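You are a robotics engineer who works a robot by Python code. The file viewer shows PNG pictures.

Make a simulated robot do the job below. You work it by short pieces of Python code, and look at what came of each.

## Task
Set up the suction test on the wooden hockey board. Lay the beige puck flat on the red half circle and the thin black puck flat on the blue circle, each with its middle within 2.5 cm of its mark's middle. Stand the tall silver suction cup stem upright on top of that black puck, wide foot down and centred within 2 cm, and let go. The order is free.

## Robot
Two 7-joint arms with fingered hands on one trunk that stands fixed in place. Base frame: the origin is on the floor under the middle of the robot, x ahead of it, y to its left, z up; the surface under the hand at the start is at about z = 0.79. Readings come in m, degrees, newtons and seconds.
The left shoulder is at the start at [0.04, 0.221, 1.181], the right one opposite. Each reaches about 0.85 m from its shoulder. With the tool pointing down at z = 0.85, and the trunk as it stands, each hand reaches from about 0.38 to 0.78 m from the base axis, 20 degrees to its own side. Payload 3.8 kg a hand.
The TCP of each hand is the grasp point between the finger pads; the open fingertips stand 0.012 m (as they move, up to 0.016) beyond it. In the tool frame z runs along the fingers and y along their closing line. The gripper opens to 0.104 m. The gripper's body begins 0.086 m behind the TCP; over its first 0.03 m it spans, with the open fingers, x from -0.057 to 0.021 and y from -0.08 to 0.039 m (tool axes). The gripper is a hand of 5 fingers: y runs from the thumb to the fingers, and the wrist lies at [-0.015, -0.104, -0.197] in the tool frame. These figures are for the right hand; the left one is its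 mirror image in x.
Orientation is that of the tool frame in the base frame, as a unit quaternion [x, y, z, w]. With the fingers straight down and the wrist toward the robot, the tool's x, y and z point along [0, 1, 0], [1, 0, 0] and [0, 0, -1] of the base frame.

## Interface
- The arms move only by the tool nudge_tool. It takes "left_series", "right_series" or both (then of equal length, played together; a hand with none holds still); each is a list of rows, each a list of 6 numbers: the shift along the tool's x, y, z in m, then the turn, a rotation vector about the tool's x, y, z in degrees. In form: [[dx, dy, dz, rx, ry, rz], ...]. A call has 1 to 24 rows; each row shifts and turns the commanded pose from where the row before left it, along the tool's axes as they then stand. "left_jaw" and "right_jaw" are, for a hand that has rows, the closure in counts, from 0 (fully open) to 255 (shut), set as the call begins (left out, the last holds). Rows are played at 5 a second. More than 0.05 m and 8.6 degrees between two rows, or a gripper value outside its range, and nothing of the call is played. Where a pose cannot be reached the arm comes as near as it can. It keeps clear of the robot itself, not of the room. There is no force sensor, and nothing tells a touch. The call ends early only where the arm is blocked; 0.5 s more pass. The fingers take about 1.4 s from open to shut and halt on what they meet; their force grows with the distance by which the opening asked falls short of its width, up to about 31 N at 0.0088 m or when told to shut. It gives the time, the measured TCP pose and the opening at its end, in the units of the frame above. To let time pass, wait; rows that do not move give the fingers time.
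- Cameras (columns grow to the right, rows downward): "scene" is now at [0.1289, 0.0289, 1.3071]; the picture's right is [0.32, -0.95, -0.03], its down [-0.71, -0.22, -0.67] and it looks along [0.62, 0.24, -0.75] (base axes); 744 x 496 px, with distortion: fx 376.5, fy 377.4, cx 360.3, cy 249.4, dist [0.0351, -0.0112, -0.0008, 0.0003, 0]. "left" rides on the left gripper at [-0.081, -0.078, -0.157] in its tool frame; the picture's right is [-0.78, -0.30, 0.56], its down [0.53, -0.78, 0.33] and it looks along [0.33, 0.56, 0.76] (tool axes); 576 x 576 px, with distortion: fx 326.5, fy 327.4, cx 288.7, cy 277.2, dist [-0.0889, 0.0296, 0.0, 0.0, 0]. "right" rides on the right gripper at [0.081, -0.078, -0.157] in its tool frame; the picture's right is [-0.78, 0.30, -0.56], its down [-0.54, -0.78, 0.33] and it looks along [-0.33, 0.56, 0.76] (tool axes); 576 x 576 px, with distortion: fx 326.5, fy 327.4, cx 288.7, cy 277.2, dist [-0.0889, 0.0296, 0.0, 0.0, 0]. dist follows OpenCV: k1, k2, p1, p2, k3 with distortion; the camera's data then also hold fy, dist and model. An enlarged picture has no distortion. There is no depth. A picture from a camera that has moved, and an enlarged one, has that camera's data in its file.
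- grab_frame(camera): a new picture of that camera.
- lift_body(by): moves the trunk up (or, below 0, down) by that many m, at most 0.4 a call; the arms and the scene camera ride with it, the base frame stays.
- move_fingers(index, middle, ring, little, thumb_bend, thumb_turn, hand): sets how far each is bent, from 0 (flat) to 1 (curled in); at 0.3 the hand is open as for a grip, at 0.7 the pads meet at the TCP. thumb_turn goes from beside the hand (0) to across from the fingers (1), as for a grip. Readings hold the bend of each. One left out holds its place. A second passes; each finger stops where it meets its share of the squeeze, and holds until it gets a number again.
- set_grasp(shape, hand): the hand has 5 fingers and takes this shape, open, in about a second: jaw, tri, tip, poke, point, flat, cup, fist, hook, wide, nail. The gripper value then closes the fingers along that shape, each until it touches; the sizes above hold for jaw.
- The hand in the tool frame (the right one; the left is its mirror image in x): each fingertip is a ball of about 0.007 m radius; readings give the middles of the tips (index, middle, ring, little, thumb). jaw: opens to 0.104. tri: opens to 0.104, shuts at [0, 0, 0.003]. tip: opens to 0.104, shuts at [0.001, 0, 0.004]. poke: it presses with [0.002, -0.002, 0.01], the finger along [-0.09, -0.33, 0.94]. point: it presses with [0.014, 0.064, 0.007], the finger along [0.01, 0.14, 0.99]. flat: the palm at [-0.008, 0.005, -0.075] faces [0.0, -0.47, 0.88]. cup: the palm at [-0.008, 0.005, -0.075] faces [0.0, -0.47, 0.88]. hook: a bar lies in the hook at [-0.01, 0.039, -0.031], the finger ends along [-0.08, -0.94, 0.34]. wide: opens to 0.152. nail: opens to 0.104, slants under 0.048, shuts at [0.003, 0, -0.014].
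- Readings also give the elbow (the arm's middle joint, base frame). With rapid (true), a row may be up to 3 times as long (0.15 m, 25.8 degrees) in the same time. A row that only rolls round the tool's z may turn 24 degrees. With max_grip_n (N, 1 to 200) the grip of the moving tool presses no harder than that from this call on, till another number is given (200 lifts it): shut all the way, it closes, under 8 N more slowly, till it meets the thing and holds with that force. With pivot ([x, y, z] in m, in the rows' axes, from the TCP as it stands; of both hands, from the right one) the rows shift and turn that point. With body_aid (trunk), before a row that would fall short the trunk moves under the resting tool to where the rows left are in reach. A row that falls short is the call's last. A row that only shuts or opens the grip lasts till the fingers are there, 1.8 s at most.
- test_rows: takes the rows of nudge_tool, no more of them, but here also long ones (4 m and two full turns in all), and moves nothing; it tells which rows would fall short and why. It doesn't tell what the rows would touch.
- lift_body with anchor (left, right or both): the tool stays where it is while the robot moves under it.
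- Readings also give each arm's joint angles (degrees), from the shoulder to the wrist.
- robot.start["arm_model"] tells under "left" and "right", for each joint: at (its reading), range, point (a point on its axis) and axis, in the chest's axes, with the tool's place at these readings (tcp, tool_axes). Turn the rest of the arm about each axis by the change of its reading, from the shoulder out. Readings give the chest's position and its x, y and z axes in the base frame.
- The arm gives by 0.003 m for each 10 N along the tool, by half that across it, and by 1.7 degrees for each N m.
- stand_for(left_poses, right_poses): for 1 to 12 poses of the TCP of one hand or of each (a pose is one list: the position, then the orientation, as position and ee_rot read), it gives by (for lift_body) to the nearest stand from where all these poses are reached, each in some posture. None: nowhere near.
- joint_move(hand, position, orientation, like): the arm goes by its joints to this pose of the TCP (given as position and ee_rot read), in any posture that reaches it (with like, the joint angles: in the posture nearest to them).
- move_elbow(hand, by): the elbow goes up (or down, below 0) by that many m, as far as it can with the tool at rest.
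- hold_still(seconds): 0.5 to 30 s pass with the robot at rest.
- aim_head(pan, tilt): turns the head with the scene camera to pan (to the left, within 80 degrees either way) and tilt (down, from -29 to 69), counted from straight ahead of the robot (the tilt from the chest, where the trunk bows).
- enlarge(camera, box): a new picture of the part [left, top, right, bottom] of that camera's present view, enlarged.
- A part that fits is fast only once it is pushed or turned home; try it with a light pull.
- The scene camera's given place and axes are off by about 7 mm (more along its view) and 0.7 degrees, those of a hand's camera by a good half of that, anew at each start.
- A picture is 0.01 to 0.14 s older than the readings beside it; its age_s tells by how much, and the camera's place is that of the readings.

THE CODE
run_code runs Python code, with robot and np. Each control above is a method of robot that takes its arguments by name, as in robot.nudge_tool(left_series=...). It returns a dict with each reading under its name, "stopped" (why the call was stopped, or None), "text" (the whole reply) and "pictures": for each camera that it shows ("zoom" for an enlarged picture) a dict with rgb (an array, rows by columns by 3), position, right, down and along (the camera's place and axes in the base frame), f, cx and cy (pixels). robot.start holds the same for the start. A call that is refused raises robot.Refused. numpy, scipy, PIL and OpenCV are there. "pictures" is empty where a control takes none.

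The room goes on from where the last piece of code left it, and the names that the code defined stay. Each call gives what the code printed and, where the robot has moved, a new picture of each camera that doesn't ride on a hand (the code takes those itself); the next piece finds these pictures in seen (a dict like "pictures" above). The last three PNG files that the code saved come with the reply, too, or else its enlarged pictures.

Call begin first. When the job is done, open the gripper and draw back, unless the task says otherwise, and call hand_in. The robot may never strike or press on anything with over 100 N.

Request:
begin()

```text
The code runs in /workdir/runs/start0.
clock: 0.0
left_position: [0.3792, 0.4599, 1.0363]
left_ee_rot: [0.707, 0.707, 0.0, -0.001]
left_opening: 0.1036
left_shape: jaw
left_bend: [0.3, 0.3, 0.3, 0.3, 0.3, 0.97]
left_fingertips: [[-0.0044, 0.0578, 0.003], [0.0115, 0.0586, 0.0048], [0.028, 0.0605, 0.0], [0.0431, 0.0572, -0.0185], [0.0002, -0.0585, 0.0023]]
left_joint angles: [-16.9, 57.5, 52.5, 122.9, 70.7, -89.2, 5.7]
left_elbow: [0.0027, 0.4788, 1.0479]
right_position: [0.4656, 0.0265, 1.1013]
right_ee_rot: [0.707, 0.707, 0.0, 0.0]
right_opening: 0.1039
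right_shape: jaw
right_bend: [0.3, 0.3, 0.3, 0.3, 0.3, 0.97]
right_fingertips: [[0.006, 0.0584, 0.003], [-0.011, 0.0594, 0.0037], [-0.0284, 0.0589, -0.0001], [-0.0424, 0.0571, -0.0203], [0.0001, -0.0585, 0.0016]]
right_joint angles: [112.9, 23.7, -86.7, 108.0, -109.1, 91.0, -96.4]
right_elbow: [0.3077, -0.3121, 1.2606]
trunk travel left (down, up): [-0.257, 0.2]
chest position: [0.0015, 0.0002, 1.1857]
chest axes: [[0.9944, 0.0004, -0.1058], [-0.0004, 1.0, -0.0001], [0.1058, 0.0002, 0.9944]]
head pan, tilt: [18.8, 42.5]
at 0 s; pictures: scene
```

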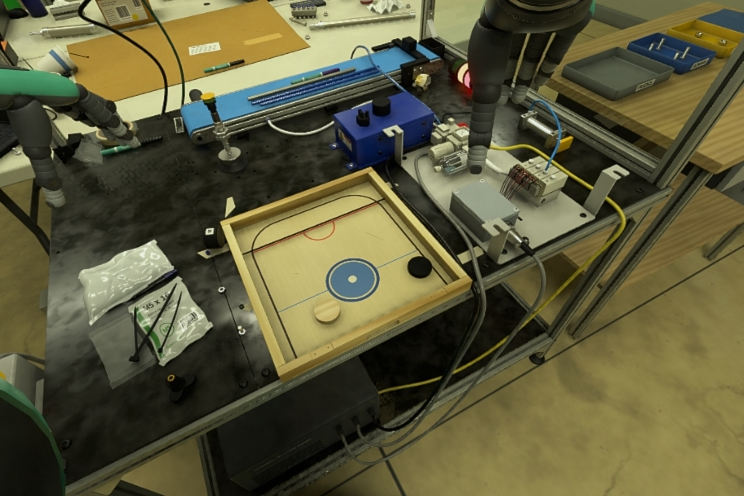

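```python
import numpy as np, cv2
from PIL import Image
print(robot.start.keys())
p=robot.start['pictures']['scene']
print({k:v for k,v in p.items() if k!='rgb'})
print(robot.start['arm_model'])
r1=robot.enlarge(camera='scene',box=[200,150,490,390])
r2=robot.enlarge(camera='scene',box=[170,70,290,190])
Image.fromarray(r1['pictures']['zoom']['rgb']).save('z1.png')
Image.fromarray(r2['pictures']['zoom']['rgb']).save('z2.png')
print(r1['text'])
print({k:v for k,v in r1['pictures']['zoom'].items() if k!='rgb'}, r1['pictures']['zoom']['rgb'].shape)
a=robot.grab_frame(camera='left');b=robot.grab_frame(camera='right')
Image.fromarray(np.hstack([a['pictures']['left']['rgb'],b['pictures']['right']['rgb']])).save('h.png')
```

```text
dict_keys(['stopped', 'text', 'clock', 'left_position', 'left_ee_rot', 'left_opening', 'left_shape', 'left_bend', 'left_fingertips', 'left_joint angles', 'left_elbow', 'right_position', 'right_ee_rot', 'right_opening', 'right_shape', 'right_bend', 'right_fingertips', 'right_joint angles', 'right_elbow', 'trunk travel left (down, up)', 'chest position', 'chest axes', 'head pan, tilt', 'pictures', 'arm_model'])
{'position': array([0.1289, 0.0289, 1.3071]), 'right': array([ 0.3203, -0.9467, -0.0339]), 'down': array([-0.7142, -0.2178, -0.6652]), 'along': array([ 0.6223,  0.2373, -0.7459]), 'f': 376.5, 'cx': 360.3, 'cy': 249.4, 'fy': 377.4, 'dist': array([ 0.0351, -0.0112, -0.0008,  0.0003,  0.    ]), 'model': 'radial', 'age_s': 0.027}
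{'left': {'at': [-16.87, 57.46, 52.53, 122.94, 70.7, -89.21, 5.74], 'range': [[-66.0, 170.0], [-23.0, 147.0], [-147.0, 147.0], [2.0, 144.0], [-164.0, 164.0], [-115.0, 115.0], [-172.0, 172.0]], 'point': [[0.0398, 0.1519, 0.0003], [0.0398, 0.221, 0.0003], [0.0261, 0.2948, -0.0448], [0.0172, 0.4798, -0.1363], [0.103, 0.4971, -0.0714], [0.2673, 0.4747, 0.0779], [0.3048, 0.4748, 0.0377]], 'axis': [[0.0, -1.0, -0.0001], [0.957, 0.0, -0.29], [0.156, -0.8431, 0.5146], [0.6108, -0.3271, -0.721], [-0.7363, 0.1001, -0.6692], [-0.0729, -0.995, -0.0687], [-0.6828, -0.0005, 0.7306]], 'slides': [False, False, False, False, False, False, False], 'tcp': [0.3919, 0.4599, -0.1073], 'tool_axes': [[-0.0002, 1.0, 0.0005], [0.9944, 0.0001, 0.1056], [0.1056, 0.0005, -0.9944]]}, 'right': {'at': [112.87, 23.7, -86.69, 108.03, -109.06, 91.0, -96.39], 'range': [[-66.0, 170.0], [-23.0, 147.0], [-147.0, 147.0], [2.0, 144.0], [-164.0, 164.0], [-115.0, 115.0], [-172.0, 172.0]], 'point': [[0.0398, -0.1522, 0.0002], [0.0398, -0.2212, 0.0002], [0.1137, -0.2565, 0.0314], [0.2964, -0.3116, 0.1104], [0.3305, -0.2102, 0.1316], [0.346, 0.0114, 0.1514], [0.3835, 0.0114, 0.1113]], 'axis': [[0.0, -1.0, -0.0001], [0.3889, 0.0001, -0.9213], [0.8436, -0.402, 0.356], [-0.4096, -0.0529, 0.9107], [0.0692, 0.9936, 0.0888], [-0.7261, 0.1112, -0.6786], [0.6828, 0.0002, -0.7306]], 'slides': [False, False, False, False, False, False, False], 'tcp': [0.4707, 0.0264, -0.0337], 'tool_axes': [[-0.0002, 1.0, 0.0001], [0.9944, 0.0001, 0.1056], [0.1056, 0.0002, -0.9944]]}}
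2.10 times; it has an f, cx and cy of its own
{'position': array([0.1289, 0.0289, 1.3071]), 'right': array([ 0.3203, -0.9467, -0.0339]), 'down': array([-0.7142, -0.2178, -0.6652]), 'along': array([ 0.6223,  0.2373, -0.7459]), 'f': 789.5, 'cx': 403.6, 'cy': 207.2, 'age_s': 0.027} (500, 744, 3)
at 0 s; pictures: z1.png, z2.png, h.png
```

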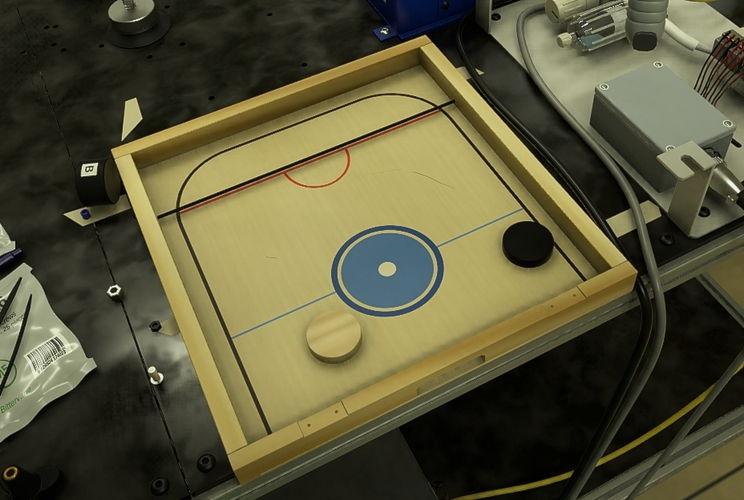

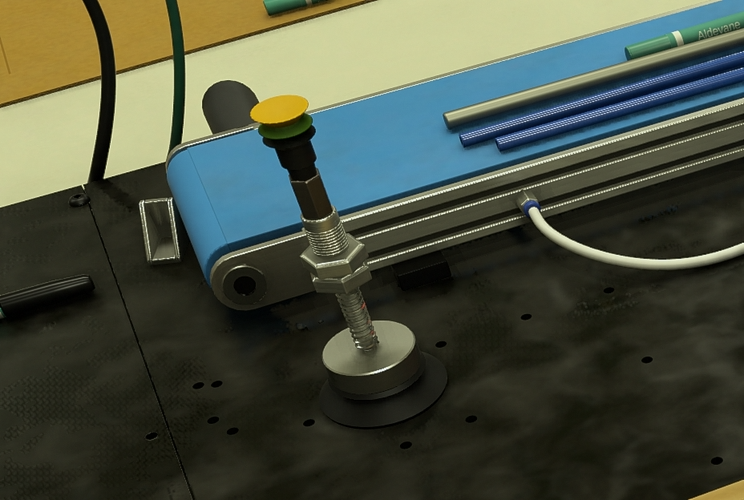

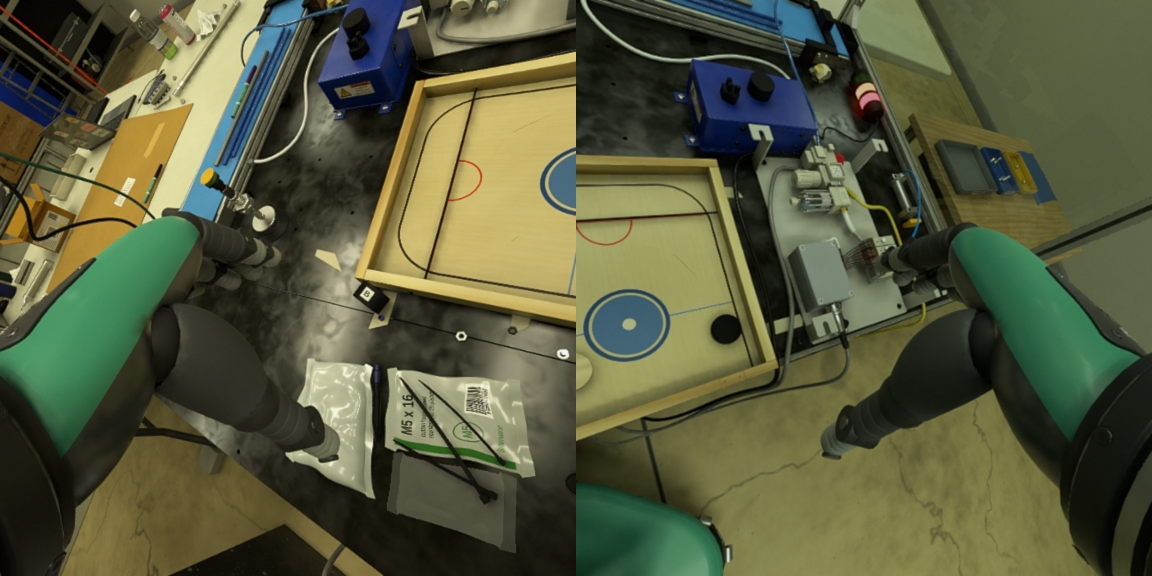

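```python
from scipy.spatial.transform import Rotation as Rot
np.set_printoptions(precision=4,suppress=True)
def ray(p,u,v):
    fy=p.get('fy',p['f'])
    if 'dist' in p and p['dist'] is not None:
        K=np.array([[p['f'],0,p['cx']],[0,fy,p['cy']],[0,0,1.]])
        x,y=cv2.undistortPoints(np.array([[[u,v]]],float),K,np.array(p['dist'],float))[0,0]
    else:
        x=(u-p['cx'])/p['f'];y=(v-p['cy'])/fy
    d=x*np.array(p['right'])+y*np.array(p['down'])+np.array(p['along'])
    return np.array(p['position']),d/np.linalg.norm(d)
def onz(p,u,v,z):
    o,d=ray(p,u,v);return o+d*(z-o[2])/d[2]
def proj(p,X):
    X=np.atleast_2d(np.array(X,float))-p['position']
    c=np.stack([X@p['right'],X@p['down'],X@p['along']],1)
    K=np.array([[p['f'],0,p['cx']],[0,p.get('fy',p['f']),p['cy']],[0,0,1.]])
    d=np.array(p['dist'],float) if p.get('dist') is not None else np.zeros(5)
    return cv2.projectPoints(c,np.zeros(3),np.zeros(3),K,d)[0][:,0]
def tri(*obs):
    A=np.zeros((3,3));b=np.zeros(3);rs=[]
    for p,u,v in obs:
        o,d=ray(p,u,v);M=np.eye(3)-np.outer(d,d);A+=M;b+=M@o;rs.append((o,M))
    X=np.linalg.solve(A,b)
    return X,[round(float(np.linalg.norm(M@(X-o))),4) for o,M in rs]
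def zoom(cam,box,name=None):
    z=robot.enlarge(camera=cam,box=[int(x) for x in box])['pictures']['zoom']
    if name: Image.fromarray(z['rgb']).save(name)
    return z
def grab(cam,name=None):
    z=robot.grab_frame(camera=cam)['pictures'][cam]
    if name: Image.fromarray(z['rgb']).save(name)
    return z
S0=p;Z1=r1['pictures']['zoom'];Z2=r2['pictures']['zoom'];L0=a['pictures']['left'];R0=b['pictures']['right']
print('blue',tri((Z1,387,269),(R0,629-576,324)))
print('black',tri((Z1,528,241),(R0,725-576,328)))
print('corner far right',tri((Z1,427,36),(R0,716-576,158),(L0,416,80)))
print('corner far left',tri((Z1,112,150),(L0,356,276)))
print('corner near right',tri((Z1,637,272),(R0,777-576,366)))
print('red ends',tri((Z1,349,150),(R0,632-576,219),(L0,460,160)),tri((Z1,285,174),(L0,449,201)))
print('stem top',tri((Z2,279,109),(L0,208,177)))
print('stem foot top',tri((Z2,369,346),(L0,263,216)))
ZL=zoom('left',[380,60,576,320],'a.png')
ZR=zoom('right',[0,150,220,440],'b.png')
ZLs=zoom('left',[180,150,310,270],'c.png')
```

```text
blue (array([0.4621, 0.1694, 0.8332]), [0.0023, 0.0023])
black (array([0.5062, 0.076 , 0.8486]), [0.0008, 0.0008])
corner far right (array([0.7336, 0.2256, 0.8312]), [0.0103, 0.0097, 0.0054])
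corner far left (array([0.5116, 0.4495, 0.8286]), [0.0045, 0.0045])
corner near right (array([ 0.4938, -0.0025,  0.8562]), [0.0024, 0.0024])
red ends (array([0.5886, 0.255 , 0.8031]), [0.0095, 0.0075, 0.0064]) (array([0.5455, 0.302 , 0.8057]), [0.0067, 0.0067])
stem top (array([0.6957, 0.543 , 0.9638]), [0.0051, 0.0051])
stem foot top (array([0.6984, 0.5402, 0.8375]), [0.0032, 0.0032])
at 0 s; pictures: a.png, b.png, c.png
```

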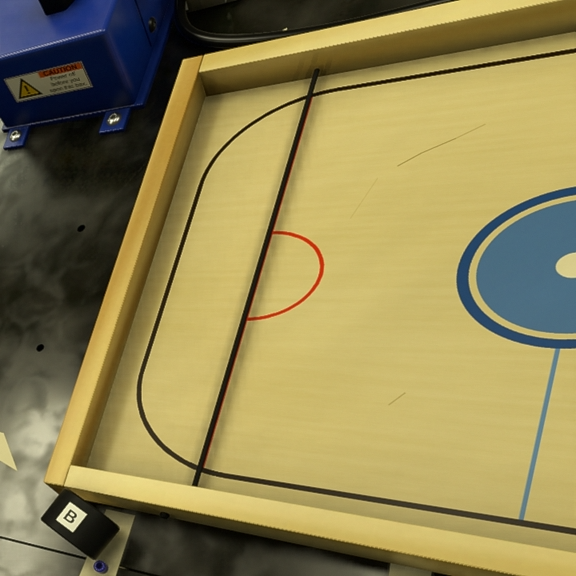

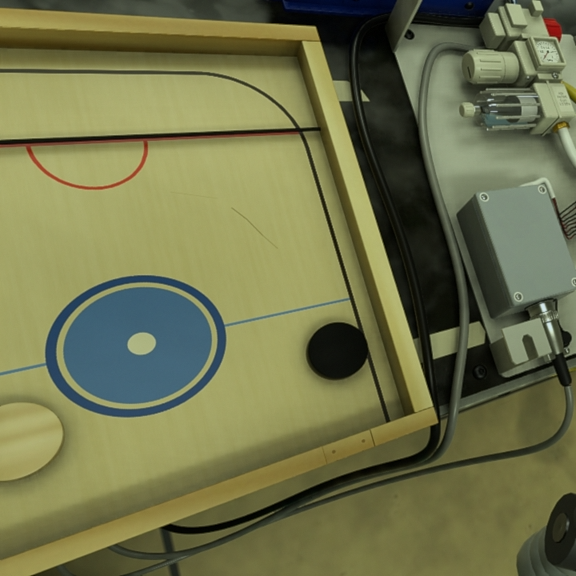

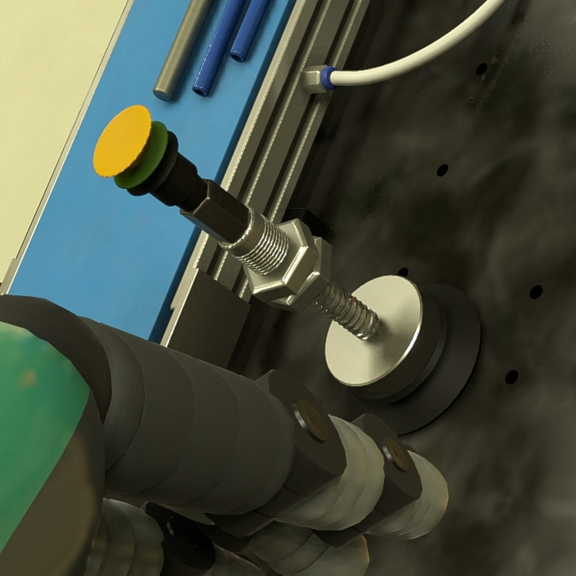

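```python
state={'last':robot.start}
def upd(r):
    if 'left_position' in r: state['last']=r
    return r
def pose(h):
    r=state['last'];return np.array(r[h+'_position']),Rot.from_quat(r[h+'_ee_rot'])
def rows_between(p0,R0_,p1,R1_,step=0.03,ang=6.,nmin=1):
    rv=(R0_.inv()*R1_).as_rotvec()
    n=max(nmin,int(np.ceil(np.linalg.norm(p1-p0)/step-1e-9)),int(np.ceil(np.degrees(np.linalg.norm(rv))/ang-1e-9)))
    rows=[];Rc=R0_
    for i in range(n):
        d=Rc.inv().apply((p1-p0)/n)
        rows.append([float(x) for x in np.r_[d,np.degrees(rv/n)]])
        Rc=Rc*Rot.from_rotvec(rv/n)
    return rows
def show(h,r=None):
    r=r or state['last']
    R=Rot.from_quat(r[h+'_ee_rot']).as_matrix()
    print(h,'pos',r[h+'_position'],'y',R[:,1].round(3),'z',R[:,2].round(3),'open',r[h+'_opening'],'J',r[h+'_joint angles'],'elbow',r[h+'_elbow'],'stop',r.get('stopped'))
def move(h,p1,R1_=None,step=0.03,ang=6.,jaw=None,quiet=False,**kw):
    p0,R0_=pose(h)
    if R1_ is None:R1_=R0_
    rows=rows_between(p0,R0_,np.array(p1,float),R1_,step,ang)
    for i in range(0,len(rows),24):
        args={h+'_series':rows[i:i+24]}
        if jaw is not None: args[h+'_jaw']=int(jaw)
        r=upd(robot.nudge_tool(**args,**kw))
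        if r['stopped']: print('STOPPED',r['text']);break
    if not quiet: show(h)
    return r
def test(h,*wps):
    p0,R0_=pose(h);rows=[]
    for p1,R1_ in wps:
        rows+=rows_between(p0,R0_,np.array(p1,float),R1_,0.1,20);p0=np.array(p1,float);R0_=R1_
    r=robot.test_rows(**{h+'_series':rows});print(len(rows),'rows:',r['text']);return r
def down(yaw,pitch=0.,roll=0.):
    # tool y heading = yaw (deg from base x); pitch>0 tips the fingers forward (toward tool y)
    B=Rot.from_matrix(np.array([[0,1,0],[1,0,0],[0,0,-1.]]).T)
    return Rot.from_euler('z',yaw,degrees=True)*Rot.from_euler('y',-pitch,degrees=True)*Rot.from_euler('x',roll,degrees=True)*B
for nm,uv in dict(blue=(387,269),black=(528,241),beige=(334,333),red=(318,170)).items():
    print(nm,onz(Z1,*uv,0.80),onz(Z1,*uv,0.81))
print(onz(R0,53,324,0.80),onz(R0,149,328,0.81))
print({k:v for k,v in R0.items() if k!='rgb'})
print({k:v for k,v in L0.items() if k!='rgb'})
test('left',([0.45,0.35,1.0],down(0)))
test('left',([0.45,0.3,1.0],down(-45)))
test('left',([0.45,0.3,1.0],down(45)))
test('left',([0.55,0.5,1.05],down(30)))
for R_ in [down(0),down(30),down(30,45),down(30,70)]:
    print(robot.stand_for(left_poses=[[0.70,0.54,0.92]+list(R_.as_quat())])['text'])
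```

```text
blue [0.4849 0.1817 0.8   ] [0.4779 0.1786 0.81  ]
black [0.5466 0.0802 0.8   ] [0.5383 0.0791 0.81  ]
beige [0.4158 0.1998 0.8   ] [0.4101 0.1964 0.81  ]
red [0.572  0.2787 0.8   ] [0.5633 0.2738 0.81  ]
[0.4686 0.1718 0.8   ] [0.517  0.0739 0.81  ]
{'position': array([0.3882, 0.1077, 1.2585]), 'right': array([ 0.2967, -0.7764,  0.5559]), 'down': array([-0.777 , -0.5348, -0.3322]), 'along': array([ 0.5553, -0.3334, -0.7619]), 'f': 326.5, 'cx': 288.7, 'cy': 277.2, 'fy': 327.4, 'dist': array([-0.0889,  0.0296,  0.    ,  0.    ,  0.    ]), 'model': 'radial', 'age_s': 0.04}
{'position': array([0.2992, 0.3787, 1.1947]), 'right': array([-0.2966, -0.7761, -0.5566]), 'down': array([-0.7774,  0.5347, -0.3314]), 'along': array([ 0.5547,  0.3344, -0.7619]), 'f': 326.5, 'cx': 288.7, 'cy': 277.2, 'fy': 327.4, 'dist': array([-0.0889,  0.0296,  0.    ,  0.    ,  0.    ]), 'model': 'radial', 'age_s': 0.054}
2 rows: every row is in reach
left fingertips at the last pose, as now bent (base frame): [[0.508, 0.344, 0.998], [0.509, 0.361, 0.997], [0.51, 0.378, 1.001], [0.507, 0.393, 1.02], [0.391, 0.35, 0.999]]
3 rows: every row is in reach
left fingertips at the last pose, as now bent (base frame): [[0.487, 0.255, 0.998], [0.5, 0.266, 0.997], [0.512, 0.277, 1.001], [0.521, 0.29, 1.02], [0.408, 0.342, 0.999]]
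3 rows: every row is in reach
left fingertips at the last pose, as now bent (base frame): [[0.495, 0.337, 0.998], [0.484, 0.35, 0.997], [0.473, 0.362, 1.001], [0.46, 0.371, 1.02], [0.408, 0.258, 0.999]]
2 rows: every row is in reach
left fingertips at the last pose, as now bent (base frame): [[0.603, 0.524, 1.048], [0.596, 0.539, 1.047], [0.588, 0.554, 1.051], [0.578, 0.566, 1.07], [0.499, 0.471, 1.049]]
by: None
by: -0.2
by: -0.1
by: -0.2
at 0 s; pictures: scene
```

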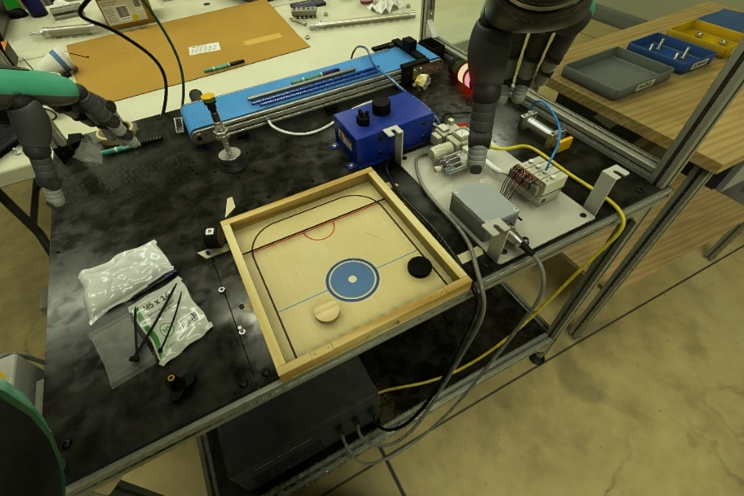

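```python
views=[]
def snap(cam,name=None):
    r=robot.grab_frame(camera=cam);z=dict(r['pictures'][cam]);z['cam']=cam
    if cam!='scene': z['tcp'],z['Rt']=pose(cam)
    views.append(z)
    if name: Image.fromarray(z['rgb']).save(name)
    return z
snap('right');snap('left');snap('scene')
t=test('right',([0.40,-0.22,1.10],down(0)))
if 'every row' in t['text']: move('right',[0.40,-0.22,1.10],down(0))
snap('scene')
ims=[]
for P,R_ in [([0.42,0.33,1.02],down(0)),([0.45,0.28,1.0],down(-45)),([0.50,0.22,1.0],down(-75))]:
    t=test('left',(P,R_))
    if 'every row' in t['text']:
        move('left',P,R_);robot.hold_still(seconds=0.5);ims.append(snap('left')['rgb'])
Image.fromarray(np.hstack(ims)).save('h.png')
```

```text
3 rows: every row is in reach
right fingertips at the last pose, as now bent (base frame): [[0.458, -0.214, 1.098], [0.459, -0.231, 1.097], [0.459, -0.248, 1.101], [0.457, -0.263, 1.12], [0.341, -0.22, 1.099]]
right pos [0.3996, -0.2187, 1.0987] y [1.    0.003 0.   ] z [ 0.  0. -1.] open 0.1039 J [110.3, 78.7, -79.5, 138.1, -101.8, 85.3, -120.5] elbow [0.1213, -0.5009, 1.2037] stop None
2 rows: every row is in reach
left fingertips at the last pose, as now bent (base frame): [[0.478, 0.324, 1.018], [0.479, 0.341, 1.017], [0.48, 0.358, 1.021], [0.477, 0.373, 1.04], [0.361, 0.33, 1.019]]
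left pos [0.4214, 0.3295, 1.023] y [ 1.     0.003 -0.001] z [-0.001  0.004 -1.   ] open 0.1036 J [-10.1, 76.0, 28.8, 132.7, 66.2, -78.0, 35.8] elbow [0.0492, 0.5057, 1.1187] stop None
3 rows: every row is in reach
left fingertips at the last pose, as now bent (base frame): [[0.485, 0.235, 0.996], [0.498, 0.246, 0.995], [0.511, 0.257, 0.999], [0.519, 0.27, 1.018], [0.407, 0.322, 0.996]]
STOPPED clock: 5.8
left_position: [0.4291, 0.3077, 1.0116]
left_ee_rot: [0.824, 0.566, 0.003, 0.004]
left_opening: 0.1036
left_shape: jaw
left_bend: [0.3, 0.3, 0.3, 0.3, 0.3, 0.97]
left_fingertips: [[-0.0044, 0.0578, 0.003], [0.0115, 0.0586, 0.0048], [0.028, 0.0605, 0.0], [0.0431, 0.0572, -0.0185], [0.0002, -0.0585, 0.0023]]
left_joint angles: [-9.2, 80.1, 23.9, 127.2, 79.0, -66.0, 13.3]
left_elbow: [0.0564, 0.5123, 1.1354]
right_position: [0.3956, -0.2194, 1.1009]
right_ee_rot: [0.707, 0.708, 0.0, 0.002]
right_opening: 0.1039
right_shape: jaw
right_bend: [0.3, 0.3, 0.3, 0.3, 0.3, 0.97]
right_fingertips: [[0.006, 0.0584, 0.003], [-0.011, 0.0594, 0.0037], [-0.0284, 0.0589, -0.0001], [-0.0424, 0.0571, -0.0203], [0.0001, -0.0585, 0.0016]]
right_joint angles: [110.2, 78.6, -79.6, 138.0, -101.9, 85.3, -120.5]
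right_elbow: [0.1223, -0.502, 1.2071]
left joints allow a turn about the tool's z of: [190.0, -160.0]
trunk travel left (down, up): [-0.257, 0.199]
chest position: [-0.0041, 0.0003, 1.1853]
chest axes: [[0.9949, 0.0005, -0.1012], [-0.0006, 1.0, -0.0009], [0.1012, 0.001, 0.9949]]
head pan, tilt: [18.8, 42.5]
stopped in row 6 (left hand): the arm was blocked; the commanded pose is now the measured one
left pos [0.4291, 0.3077, 1.0116] y [ 0.933 -0.359  0.01 ] z [ 0.009 -0.003 -1.   ] open 0.1036 J [-9.2, 80.1, 23.9, 127.2, 79.0, -66.0, 13.3] elbow [0.0564, 0.5123, 1.1354] stop stopped in row 6 (left hand): the arm was blocked; the commanded pose is now the measured one
3 rows: every row is in reach
left fingertips at the last pose, as now bent (base frame): [[0.512, 0.162, 0.994], [0.529, 0.165, 0.993], [0.546, 0.169, 0.997], [0.56, 0.175, 1.016], [0.488, 0.276, 0.996]]
STOPPED clock: 7.5
left_position: [0.4254, 0.3059, 1.0091]
left_ee_rot: [0.827, 0.563, -0.002, 0.004]
left_opening: 0.1036
left_shape: jaw
left_bend: [0.3, 0.3, 0.3, 0.3, 0.3, 0.97]
left_fingertips: [[-0.0044, 0.0578, 0.003], [0.0115, 0.0586, 0.0048], [0.028, 0.0605, 0.0], [0.0431, 0.0572, -0.0185], [0.0002, -0.0585, 0.0023]]
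left_joint angles: [-9.6, 78.5, 24.6, 127.6, 79.2, -67.2, 12.4]
left_elbow: [0.0556, 0.5098, 1.1292]
right_position: [0.3953, -0.2192, 1.1001]
right_ee_rot: [0.707, 0.708, 0.0, 0.0]
right_opening: 0.1039
right_shape: jaw
right_bend: [0.3, 0.3, 0.3, 0.3, 0.3, 0.97]
right_fingertips: [[0.006, 0.0584, 0.003], [-0.011, 0.0594, 0.0037], [-0.0284, 0.0589, -0.0001], [-0.0424, 0.0571, -0.0203], [0.0001, -0.0585, 0.0016]]
right_joint angles: [110.2, 78.6, -79.6, 138.0, -101.8, 85.3, -120.5]
right_elbow: [0.1231, -0.5033, 1.2092]
left joints allow a turn about the tool's z of: [190.0, -160.0]
trunk travel left (down, up): [-0.257, 0.199]
chest position: [-0.0026, 0.0001, 1.1858]
chest axes: [[0.9948, -0.0004, -0.1023], [0.0003, 1.0, -0.0002], [0.1023, 0.0001, 0.9948]]
head pan, tilt: [18.8, 42.5]
stopped in row 2 (left hand): the arm was blocked; the commanded pose is now the measured one
left pos [0.4254, 0.3059, 1.0091] y [ 0.93  -0.367  0.004] z [ 0.001 -0.009 -1.   ] open 0.1036 J [-9.6, 78.5, 24.6, 127.6, 79.2, -67.2, 12.4] elbow [0.0556, 0.5098, 1.1292] stop stopped in row 2 (left hand): the arm was blocked; the commanded pose is now the measured one
at 8 s; pictures: scene, h.png
```

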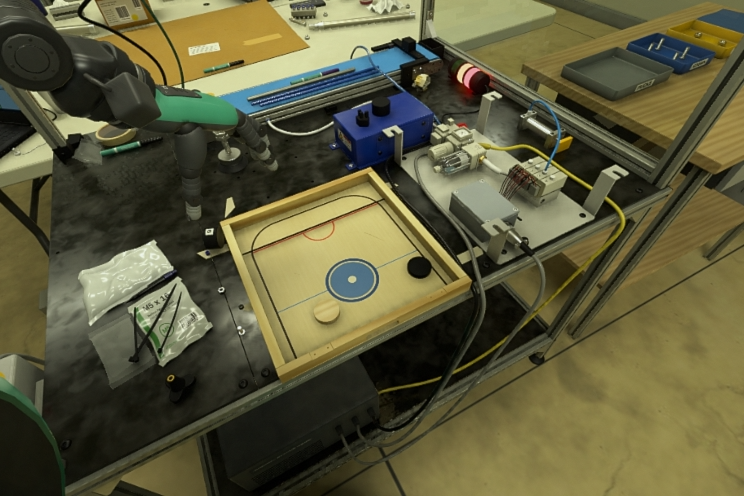

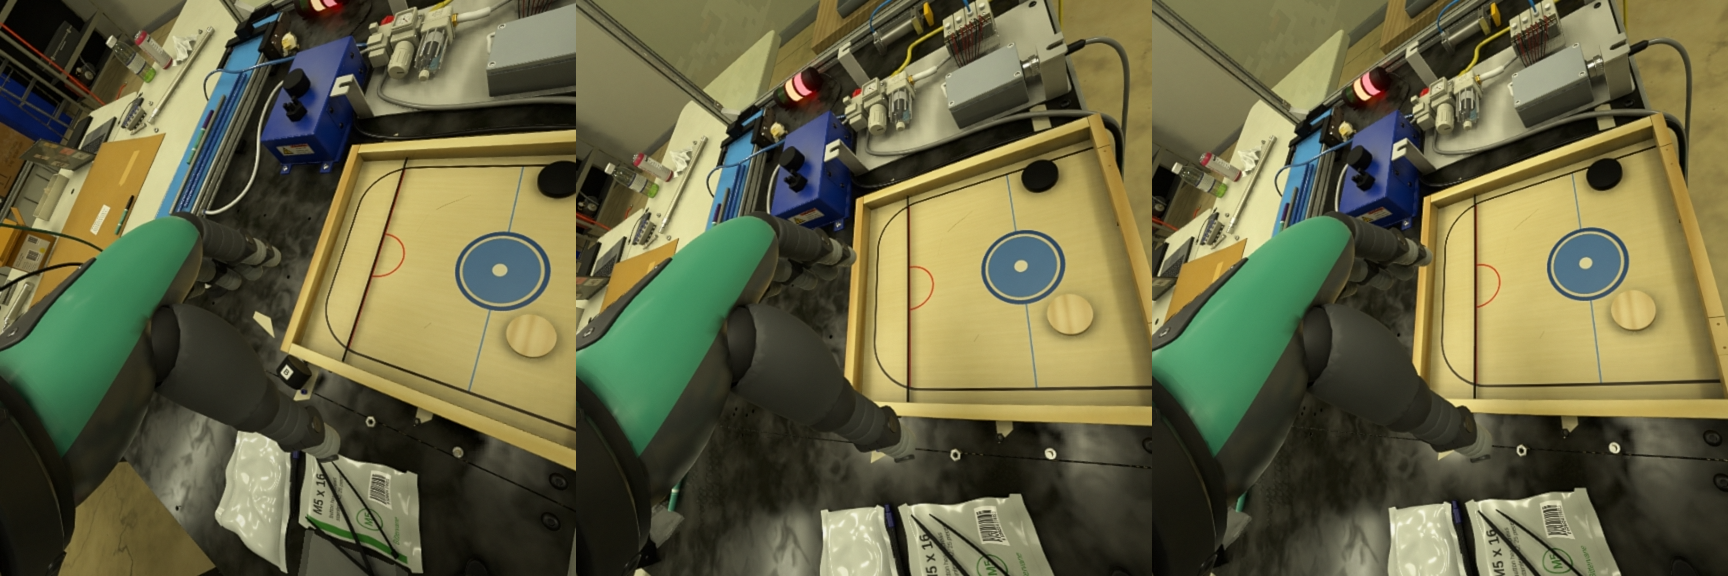

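```python
ims=[];looks=[]
for pan,tilt in [(65,25),(65,-10),(15,0),(-45,15)]:
    r=upd(robot.aim_head(pan=pan,tilt=tilt));z=snap('scene');looks.append(z);ims.append(z['rgb'])
Image.fromarray(np.vstack([np.hstack(ims[:2]),np.hstack(ims[2:])])).save('look.png')
```

```text
at 14 s; pictures: scene, look.png
```

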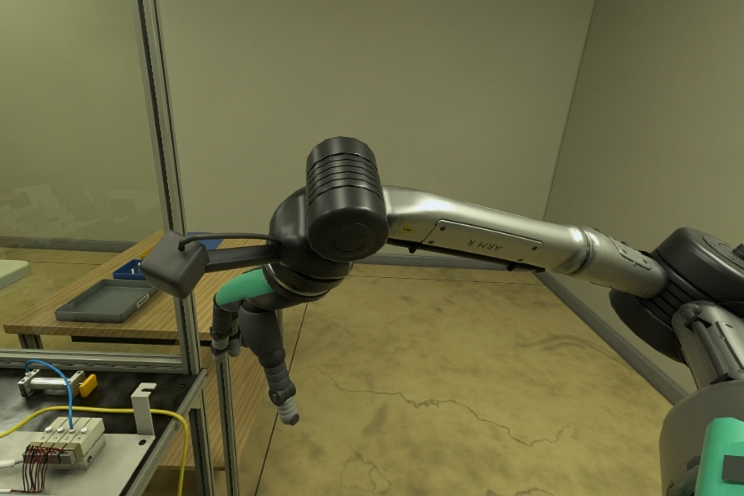

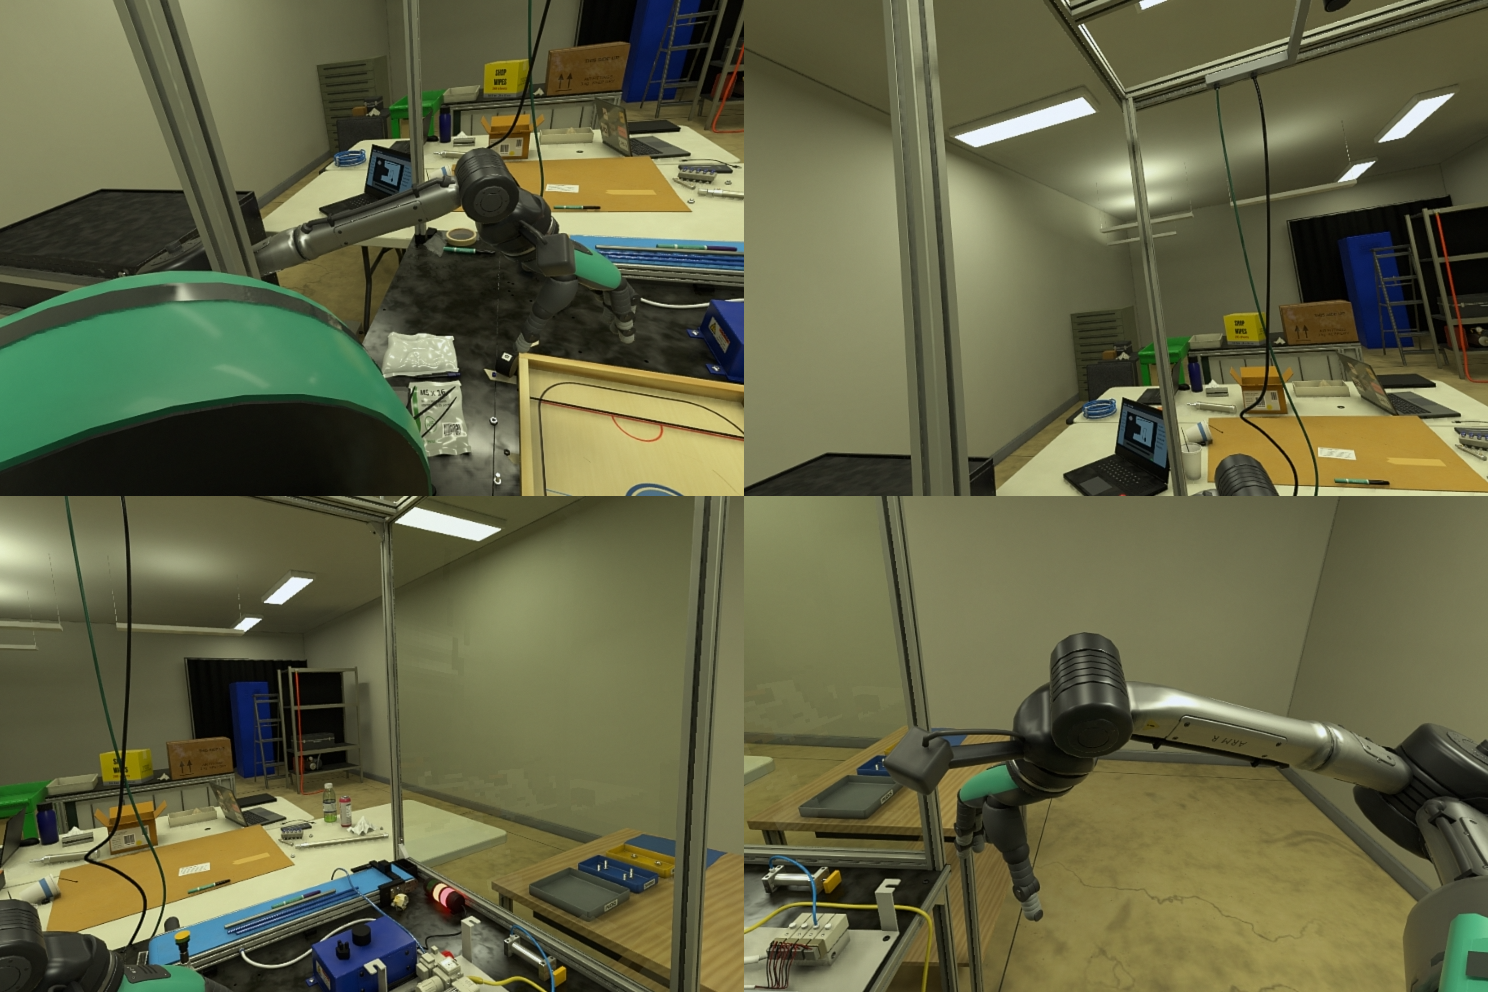

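```python
move('left',[0.42,0.335,1.022],down(0),step=0.015,ang=4)
move('left',[0.39,0.42,1.035],down(0),step=0.02,ang=4)
snap('left')
for nm,uv in dict(nr=(665,190),n1=(500,275),n2=(200,428),n3=(100,478),l1=(55,160),l2=(48,300),l3=(45,400),br=(20,365)).items(): print(nm,onz(S0,*uv,0.79))
for z,pts in [(looks[0],[(113,0),(176,0),(208,270),(258,270)]),(looks[1],[(885-744,0),(934-744,0),(918-744,490),(970-744,490)])]:
    for uv in pts:
        o,d=ray(z,*uv);print(o,np.degrees(np.arctan2(d[1],d[0])).round(1),d)
r=upd(robot.aim_head(pan=55,tilt=55));z=snap('scene','s1.png');looks.append(z)
r=upd(robot.aim_head(pan=80,tilt=30));z=snap('scene');looks.append(z)
```

```text
left pos [0.4206, 0.3347, 1.022] y [ 1.    -0.006  0.   ] z [-0.    -0.006 -1.   ] open 0.1036 J [-10.7, 74.0, 30.4, 132.4, 66.5, -78.6, 33.6] elbow [0.0456, 0.5058, 1.1116] stop None
left pos [0.3893, 0.4189, 1.035] y [1.    0.004 0.007] z [ 0.007  0.004 -1.   ] open 0.1036 J [-14.5, 59.2, 46.7, 127.8, 68.3, -88.6, 13.4] elbow [0.0122, 0.4821, 1.0507] stop None
nr [ 0.8899 -0.3421  0.79  ]
n1 [ 0.5745 -0.0528  0.79  ]
n2 [0.2047 0.2936 0.79  ]
n3 [0.1198 0.3756 0.79  ]
l1 [0.617  0.9829 0.79  ]
l2 [0.3    0.6575 0.79  ]
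l3 [0.1709 0.5199 0.79  ]
br [0.1989 0.5992 0.79  ]
[0.0895 0.0903 1.3411] 92.9 [-0.0506  0.9905  0.1277]
[0.0895 0.0903 1.3411] 86.5 [0.0611 0.9904 0.1239]
[0.0895 0.0903 1.3411] 92.5 [-0.0391  0.8999 -0.4343]
[0.0895 0.0903 1.3411] 85.2 [ 0.0735  0.8828 -0.464 ]
[0.0928 0.0838 1.4013] 93.5 [-0.0482  0.7819  0.6216]
[0.0928 0.0838 1.4013] 87.0 [0.0397 0.7697 0.6372]
[0.0928 0.0838 1.4013] 91.4 [-0.0221  0.937  -0.3487]
[0.0928 0.0838 1.4013] 85.3 [ 0.0759  0.9248 -0.3728]
at 21 s; pictures: scene, s1.png
```

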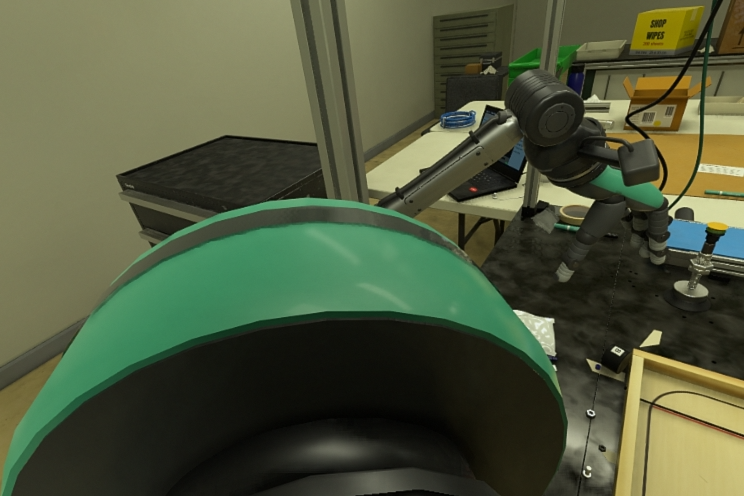

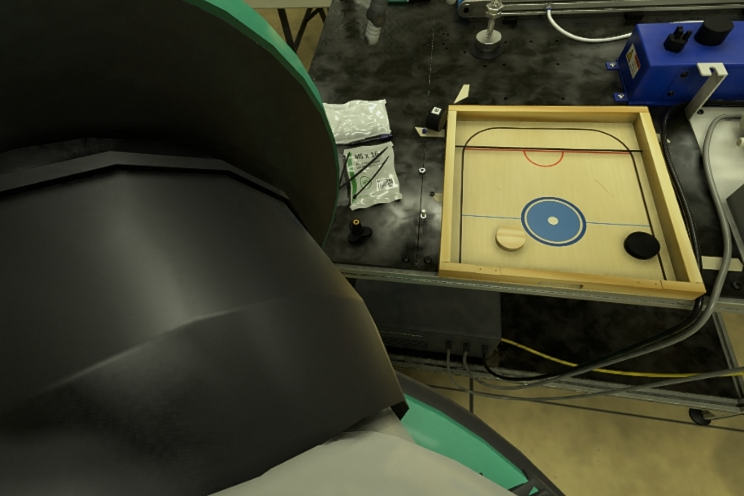

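```python
AM=robot.start['arm_model']
def chest():
    r=state['last'];return np.array(r['chest position']),np.array(r['chest axes']).T
def rodr(ax,a):
    K=np.array([[0,-ax[2],ax[1]],[ax[2],0,-ax[0]],[-ax[1],ax[0],0]]);return np.eye(3)+np.sin(a)*K+(1-np.cos(a))*K@K
MD={}
for h in AM:
    m=AM[h];ax=np.array(m['axis']);ax/=np.linalg.norm(ax,axis=1)[:,None]
    MD[h]=dict(at=np.array(m['at']),ax=ax,pt=np.array(m['point']),tcp=np.array(m['tcp']),R=Rot.from_matrix(np.array(m['tool_axes']).T).as_matrix(),rng=np.array(m['range']))
def fk(h,q,ch=None):
    m=MD[h];t,R=ch or chest();t=t.copy();P=[];A=[]
    for i in range(7):
        P.append(R@m['pt'][i]+t);A.append(R@m['ax'][i])
        Ri=rodr(m['ax'][i],np.radians(q[i]-m['at'][i]));t=t+R@(m['pt'][i]-Ri@m['pt'][i]);R=R@Ri
    return np.array(P),np.array(A),R@m['tcp']+t,R@m['R']
def J(h): return np.array(state['last'][h+'_joint angles'])
POST=np.array([0.096,0.42])
def spheres(h,q,ch=None):
    P,A,T,R=fk(h,q,ch);s=1 if h=='right' else -1
    out=[];lab=[]
    def seg(a,b,ra,rb,n,l):
        for u in np.linspace(0,1,n): out.append(np.r_[a+(b-a)*u,ra+(rb-ra)*u]);lab.append(l)
    up=P[1]-A[2]*0.27*np.sign(-(P[2]-P[1])@A[2])
    seg(P[1],up,0.065,0.055,7,'upper');seg(P[3],P[3],0.062,0.062,1,'elbow')
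    fd=(P[5]-P[4])/np.linalg.norm(P[5]-P[4])
    seg(P[4]-fd*0.07,P[4],0.05,0.042,3,'fore');seg(P[4],P[5],0.042,0.042,7,'fore')
    wd=(P[6]-P[5])/np.linalg.norm(P[6]-P[5])
    seg(P[5]-wd*0.06,P[5]+wd*0.08,0.05,0.055,4,'wrist')
    tl=lambda x,y,z:T+R@np.array([s*x,y,z])
    seg(tl(-0.015,-0.05,-0.13),tl(-0.015,0.0,-0.08),0.055,0.05,3,'palm')
    seg(tl(0.081,-0.078,-0.157),tl(0.081,-0.085,-0.17),0.035,0.035,2,'cam')
    seg(tl(-0.017,0.035,-0.06),tl(-0.017,0.055,-0.02),0.045,0.04,2,'fing')
    seg(tl(0,-0.045,-0.07),tl(0,-0.06,0),0.025,0.012,3,'thumb')
    return np.array(out),lab
def postclear(q,ch=None):
    S,lab=spheres('left',q,ch);d=np.linalg.norm(S[:,:2]-POST,axis=1)-S[:,3]-0.02;i=d.argmin();return round(d[i],3),lab[i]
P,A,T,R=fk('left',J('left'));print(P,T,state['last']['left_position'],state['last']['left_elbow'])
print('now',postclear(J('left')))
print('contact',postclear([-9.2,80.1,23.9,127.2,79.0,-66.0,13.3],(np.array([-0.0041,0.0003,1.1853]),chest()[1])))
print('before',postclear([-10.1,76.0,28.8,132.7,66.2,-78.0,35.8]))
print('start',postclear(MD['left']['at']))
for R_ in [down(45,45),down(45,70),down(50,60,30)]:
    print(robot.stand_for(right_poses=[[0.70,0.54,0.92]+list(R_.as_quat())])['text'])
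z=looks[-1]
for uv in [(120,178),(225,135),(318,143),(200,212)]: print(onz(z,*uv,0.8),onz(z,*uv,0.95))
im=z['rgb'].copy()
S,lab=spheres('left',J('left'))
for s_ in S[7:]:
    uv=proj(z,s_[:3])[0];cv2.circle(im,(int(uv[0]),int(uv[1])),int(z['f']*s_[3]/((s_[:3]-z['position'])@z['along'])),(255,0,0),1)
for zz in np.arange(1.1,1.5,0.05):
    uv=proj(z,[*POST,zz])[0];cv2.circle(im,(int(uv[0]),int(uv[1])),3,(0,255,255),-1)
Image.fromarray(im).save('s1.png')
```

```text
[[0.0416 0.1522 1.181 ]
 [0.0416 0.2213 1.181 ]
 [0.0259 0.2966 1.1391]
 [0.0148 0.4834 1.0516]
 [0.1092 0.4857 1.1059]
 [0.2858 0.4334 1.2319]
 [0.3189 0.4338 1.188 ]] [0.3903 0.4197 1.0346] [0.3898, 0.4187, 1.035] [0.013, 0.4831, 1.0518]
now (np.float64(0.005), 'fore')
contact (np.float64(-0.006), 'upper')
before (np.float64(-0.008), 'upper')
start (np.float64(0.015), 'fore')
by: None
by: None
by: None
[-0.8442  2.0532  0.8   ] [-0.5898  1.5046  0.95  ]
[-0.4267  2.6927  0.8   ] [-0.2893  1.9648  0.95  ]
[0.1365 2.1657 0.8   ] [0.116  1.5856 0.95  ]
[-0.3559  1.452   0.8   ] [-0.2384  1.0719  0.95  ]
at 21 s; pictures: scene, s1.png
```

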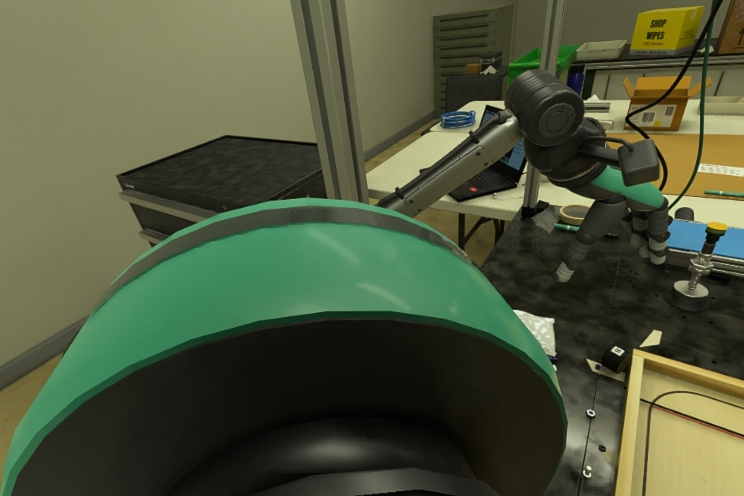

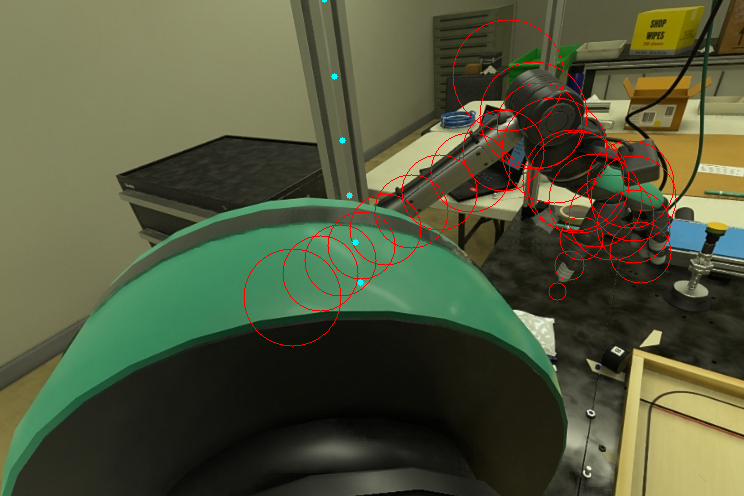

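```python
import time
from scipy.optimize import minimize,least_squares
z=looks[-1];print('wall base',onz(z,0,388,0),onz(z,85,315,0))
# spheres attached to links, from the start posture in chest axes
def attach(h):
    S,lab=spheres(h,MD[h]['at'],(np.zeros(3),np.eye(3)))
    link=[]
    for i,l in enumerate(lab): link.append({'upper':2,'elbow':2,'fore':4,'wrist':5}.get(l,6))
    return S,np.array(link),np.array(lab)
ATT={h:attach(h) for h in ['left','right']}
def vfk(h,Q,ch):
    m=MD[h];Q=np.atleast_2d(Q);n=len(Q);t=np.tile(ch[0],(n,1));R=np.tile(ch[1],(n,1,1));S,link,lab=ATT[h];out=np.zeros((n,len(S),3))
    for i in range(7):
        ax=m['ax'][i];K=np.array([[0,-ax[2],ax[1]],[ax[2],0,-ax[0]],[-ax[1],ax[0],0]]);a=np.radians(Q[:,i]-m['at'][i])
        Ri=np.eye(3)+np.sin(a)[:,None,None]*K+(1-np.cos(a))[:,None,None]*(K@K)
        t=t+np.einsum('nij,nj->ni',R,m['pt'][i]-Ri@m['pt'][i]);R=R@Ri
        k=link==i
        if k.any(): out[:,k]=np.einsum('nij,sj->nsi',R,S[k,:3])+t[:,None]
    return out,R@m['tcp']+t,R@m['R']
TC=np.array([0.074,0.419]);TU=np.array([0.731,-0.682]);TV=np.array([0.682,0.731])
def boxd(X,lo,hi):
    d=np.maximum(lo-X,X-hi);return np.linalg.norm(np.maximum(d,0),axis=-1)+np.minimum(d.max(-1),0)
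def clear(Q,ch,h='left',top=0.84):
    X,T,R=vfk(h,Q,ch);S,link,lab=ATT[h];r=S[:,3];o={}
    o['post']=np.linalg.norm(X[...,:2]-POST,axis=-1)-r-0.02
    Y=np.stack([(X[...,:2]-TC)@TU,(X[...,:2]-TC)@TV,X[...,2]],-1)
    o['table']=boxd(Y,np.array([0,0,-1.]),np.array([1.15,0.8,top]))-r
    C=(X-ch[0])@ch[1];k=lab!='upper'
    o['trunk']=(boxd(C,np.array([-0.3,-0.15,-1.2]),np.array([0.13,0.15,0.35]))-r)[:,k]
    k=link>=5;u=np.where(lab=='upper')[0][::2]
    o['self']=(np.linalg.norm(X[:,k,None]-X[:,None,u],axis=-1)-r[k][:,None]-r[u][None]).reshape(len(X),-1)
    o['room']=np.minimum(np.minimum(0.88-X[...,1],X[...,0]+0.5),1.7-X[...,2])-r
    return o
def mins(Q,ch,h='left',**k): return {a:round(float(b.min()),3) for a,b in clear(Q,ch,h,**k).items()}
def ik(h,p,R_,q0,ch,margin=0.08,wq=0.0003,**kw):
    Rm=R_.as_matrix();rng=MD[h]['rng']
    def f(q):
        X,T,R=vfk(h,q,ch);c=clear(q,ch,h,**kw)
        return np.r_[(T[0]-p)*30,Rot.from_matrix(Rm.T@R[0]).as_rotvec()*6,np.maximum(margin-c['post'][0],0),np.maximum(0.03-c['trunk'][0],0),np.maximum(0.03-c['table'][0][ATT[h][1]<5],0),(q-q0)*wq]
    s=least_squares(f,np.clip(q0,rng[:,0]+4,rng[:,1]-4),bounds=(rng[:,0]+3,rng[:,1]-3),x_scale=10)
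    return s.x,np.linalg.norm(s.fun[:3])/30,np.degrees(np.linalg.norm(s.fun[3:6])/6)
ch=chest()
for P in [[0.34,0.50,1.04],[0.28,0.56,1.05],[0.22,0.6,1.05]]:
    q,e,a_=ik('left',np.array(P),down(15),J('left'),ch);print(P,q.round(1),e,a_,mins(q,ch))
    print(mins(np.linspace(J('left'),q,20)[2:],ch))
```

```text
wall base [-1.5726  1.6449  0.    ] [-1.4007  2.1378  0.    ]
[0.34, 0.5, 1.04] [-63.   58.4  86.9 126.3  77.6 -73.5  19.8] 0.00019003328145233034 0.06144022887182475 {'post': 0.018, 'table': 0.18, 'trunk': 0.253, 'self': 0.186, 'room': 0.309}
{'post': 0.007, 'table': 0.165, 'trunk': 0.223, 'self': 0.186, 'room': 0.309}
[0.28, 0.56, 1.05] [-63.   49.1  92.5 120.8  84.9 -75.8   3.9] 0.00011391873956567247 0.0379000308761125 {'post': 0.048, 'table': 0.19, 'trunk': 0.249, 'self': 0.198, 'room': 0.249}
{'post': 0.008, 'table': 0.16, 'trunk': 0.226, 'self': 0.188, 'room': 0.249}
[0.22, 0.6, 1.05] [-39.7  42.5  89.3 116.1  78.4 -93.7 -10.3] 7.029853949565622e-05 0.01675185274730793 {'post': 0.047, 'table': 0.19, 'trunk': 0.228, 'self': 0.19, 'room': 0.209}
{'post': 0.008, 'table': 0.165, 'trunk': 0.227, 'self': 0.19, 'room': 0.209}
at 21 s; pictures: none, as the robot has not moved
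```

```python
rs=np.random.default_rng(0)
def side(q,ch):
    P,A,T,R=fk('left',q,ch);pts=np.array([P[1],P[3],P[5],T])[:,:2]-POST
    a=np.unwrap(np.arctan2(pts[:,1],pts[:,0]));return np.degrees(a[-1]-a[0])
def sols(h,p,R_,ch,n=14,**kw):
    out=[];rng=MD[h]['rng']
    for i in range(n):
        q0=rs.uniform(rng[:,0],rng[:,1]);q0[:4]=[rs.uniform(0,70),rs.uniform(0,40),rs.uniform(-60,60),rs.uniform(40,120)]
        q,e,a_=ik(h,np.array(p,float),R_,q0,ch,**kw)
        if e<0.002 and a_<1: out.append(q)
    return out
t0=time.time()
for nm,p_,R_ in [('above',[0.45,0.22,1.0],down(20)),('beige',[0.40,0.19,0.81],down(45)),('black',[0.53,0.08,0.81],down(45)),('red',[0.56,0.27,0.81],down(45)),('red-45',[0.56,0.27,0.81],down(-45))]:
    print(nm)
    for q in sols('left',p_,R_,ch,n=6): print('  ',q.round(0),round(side(q,ch)),mins(q,ch)['post'],mins(q,ch)['trunk'],fk('left',q,ch)[0][3])
print(time.time()-t0)
```

```text
above
   [  39.   44.  -25.  132. -150.  112. -121.] 76 -0.023 0.127 [0.1827 0.416  1.0126]
   [-17. 144.  19. 132.  75. -48. 104.] 76 -0.025 0.126 [0.1603 0.3851 1.3937]
   [  39.   44.  -25.  132. -150.  112. -121.] 76 -0.023 0.127 [0.1827 0.4159 1.0126]
beige
   [  -0.    9.  -22.  126.  -28. -100.   60.] 68 0.091 0.029 [0.0371 0.2575 0.8898]
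   [   1.   11.  -23.  126.  -27. -101.   61.] 68 0.08 0.037 [0.0415 0.2676 0.8912]
   [ 115.   31. -144.  126.   52.  -75.  150.] 68 0.061 0.12 [0.2952 0.3552 1.2434]
   [ 115.   31. -144.  126.   52.  -75.  150.] 68 0.061 0.12 [0.2952 0.3552 1.2434]
   [ 115.   31. -144.  126. -128.   75.  -30.] 68 0.061 0.12 [0.2951 0.3554 1.2434]
black
   [ 70.  22. -87.  89.  32. -97. 112.] 67 0.078 0.172 [0.296  0.3052 1.0609]
   [  31.    0.  -35.   89.  -22. -101.   73.] 67 0.117 0.037 [0.1882 0.2059 0.9272]
   [  35.    5.  -40.   89.  -16. -102.   77.] 67 0.108 0.058 [0.2011 0.2251 0.9347]
   [  30.   -2.  -33.   89.  155.  100. -109.] 67 0.12 0.028 [0.1827 0.1973 0.9248]
red
   [ 113.   33. -144.   94.   60.  -57.  122.] 87 0.057 0.202 [0.2927 0.3649 1.2307]
   [ 24.   1.  -3.  94. -25. -86.  44.] 87 0.117 0.031 [0.1607 0.2243 0.9128]
   [  24.    3.   -5.   94.  157.   86. -134.] 87 0.111 0.039 [0.1611 0.2338 0.9132]
   [ 113.   33. -144.   94.   60.  -57.  122.] 87 0.057 0.202 [0.2927 0.3649 1.2307]
   [  24.    0.   -3.   94.  155.   85. -136.] 87 0.118 0.028 [0.1604 0.2211 0.9126]
red-45
   [ 30.  11.  10.  83.  37. -87. -53.] 87 0.08 0.093 [0.184  0.2841 0.9322]
   [ 34.  -1.  23.  83.  22. -92. -63.] 87 0.119 0.061 [0.2012 0.2287 0.9348]
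   [ 30.  12.  10.  83.  37. -86. -53.] 87 0.079 0.093 [0.1838 0.2851 0.9323]
   [ 30.  12.  10.  83.  37. -86. -53.] 87 0.078 0.094 [0.1835 0.2861 0.9324]
6.2462193965911865
at 21 s; pictures: none, as the robot has not moved
```

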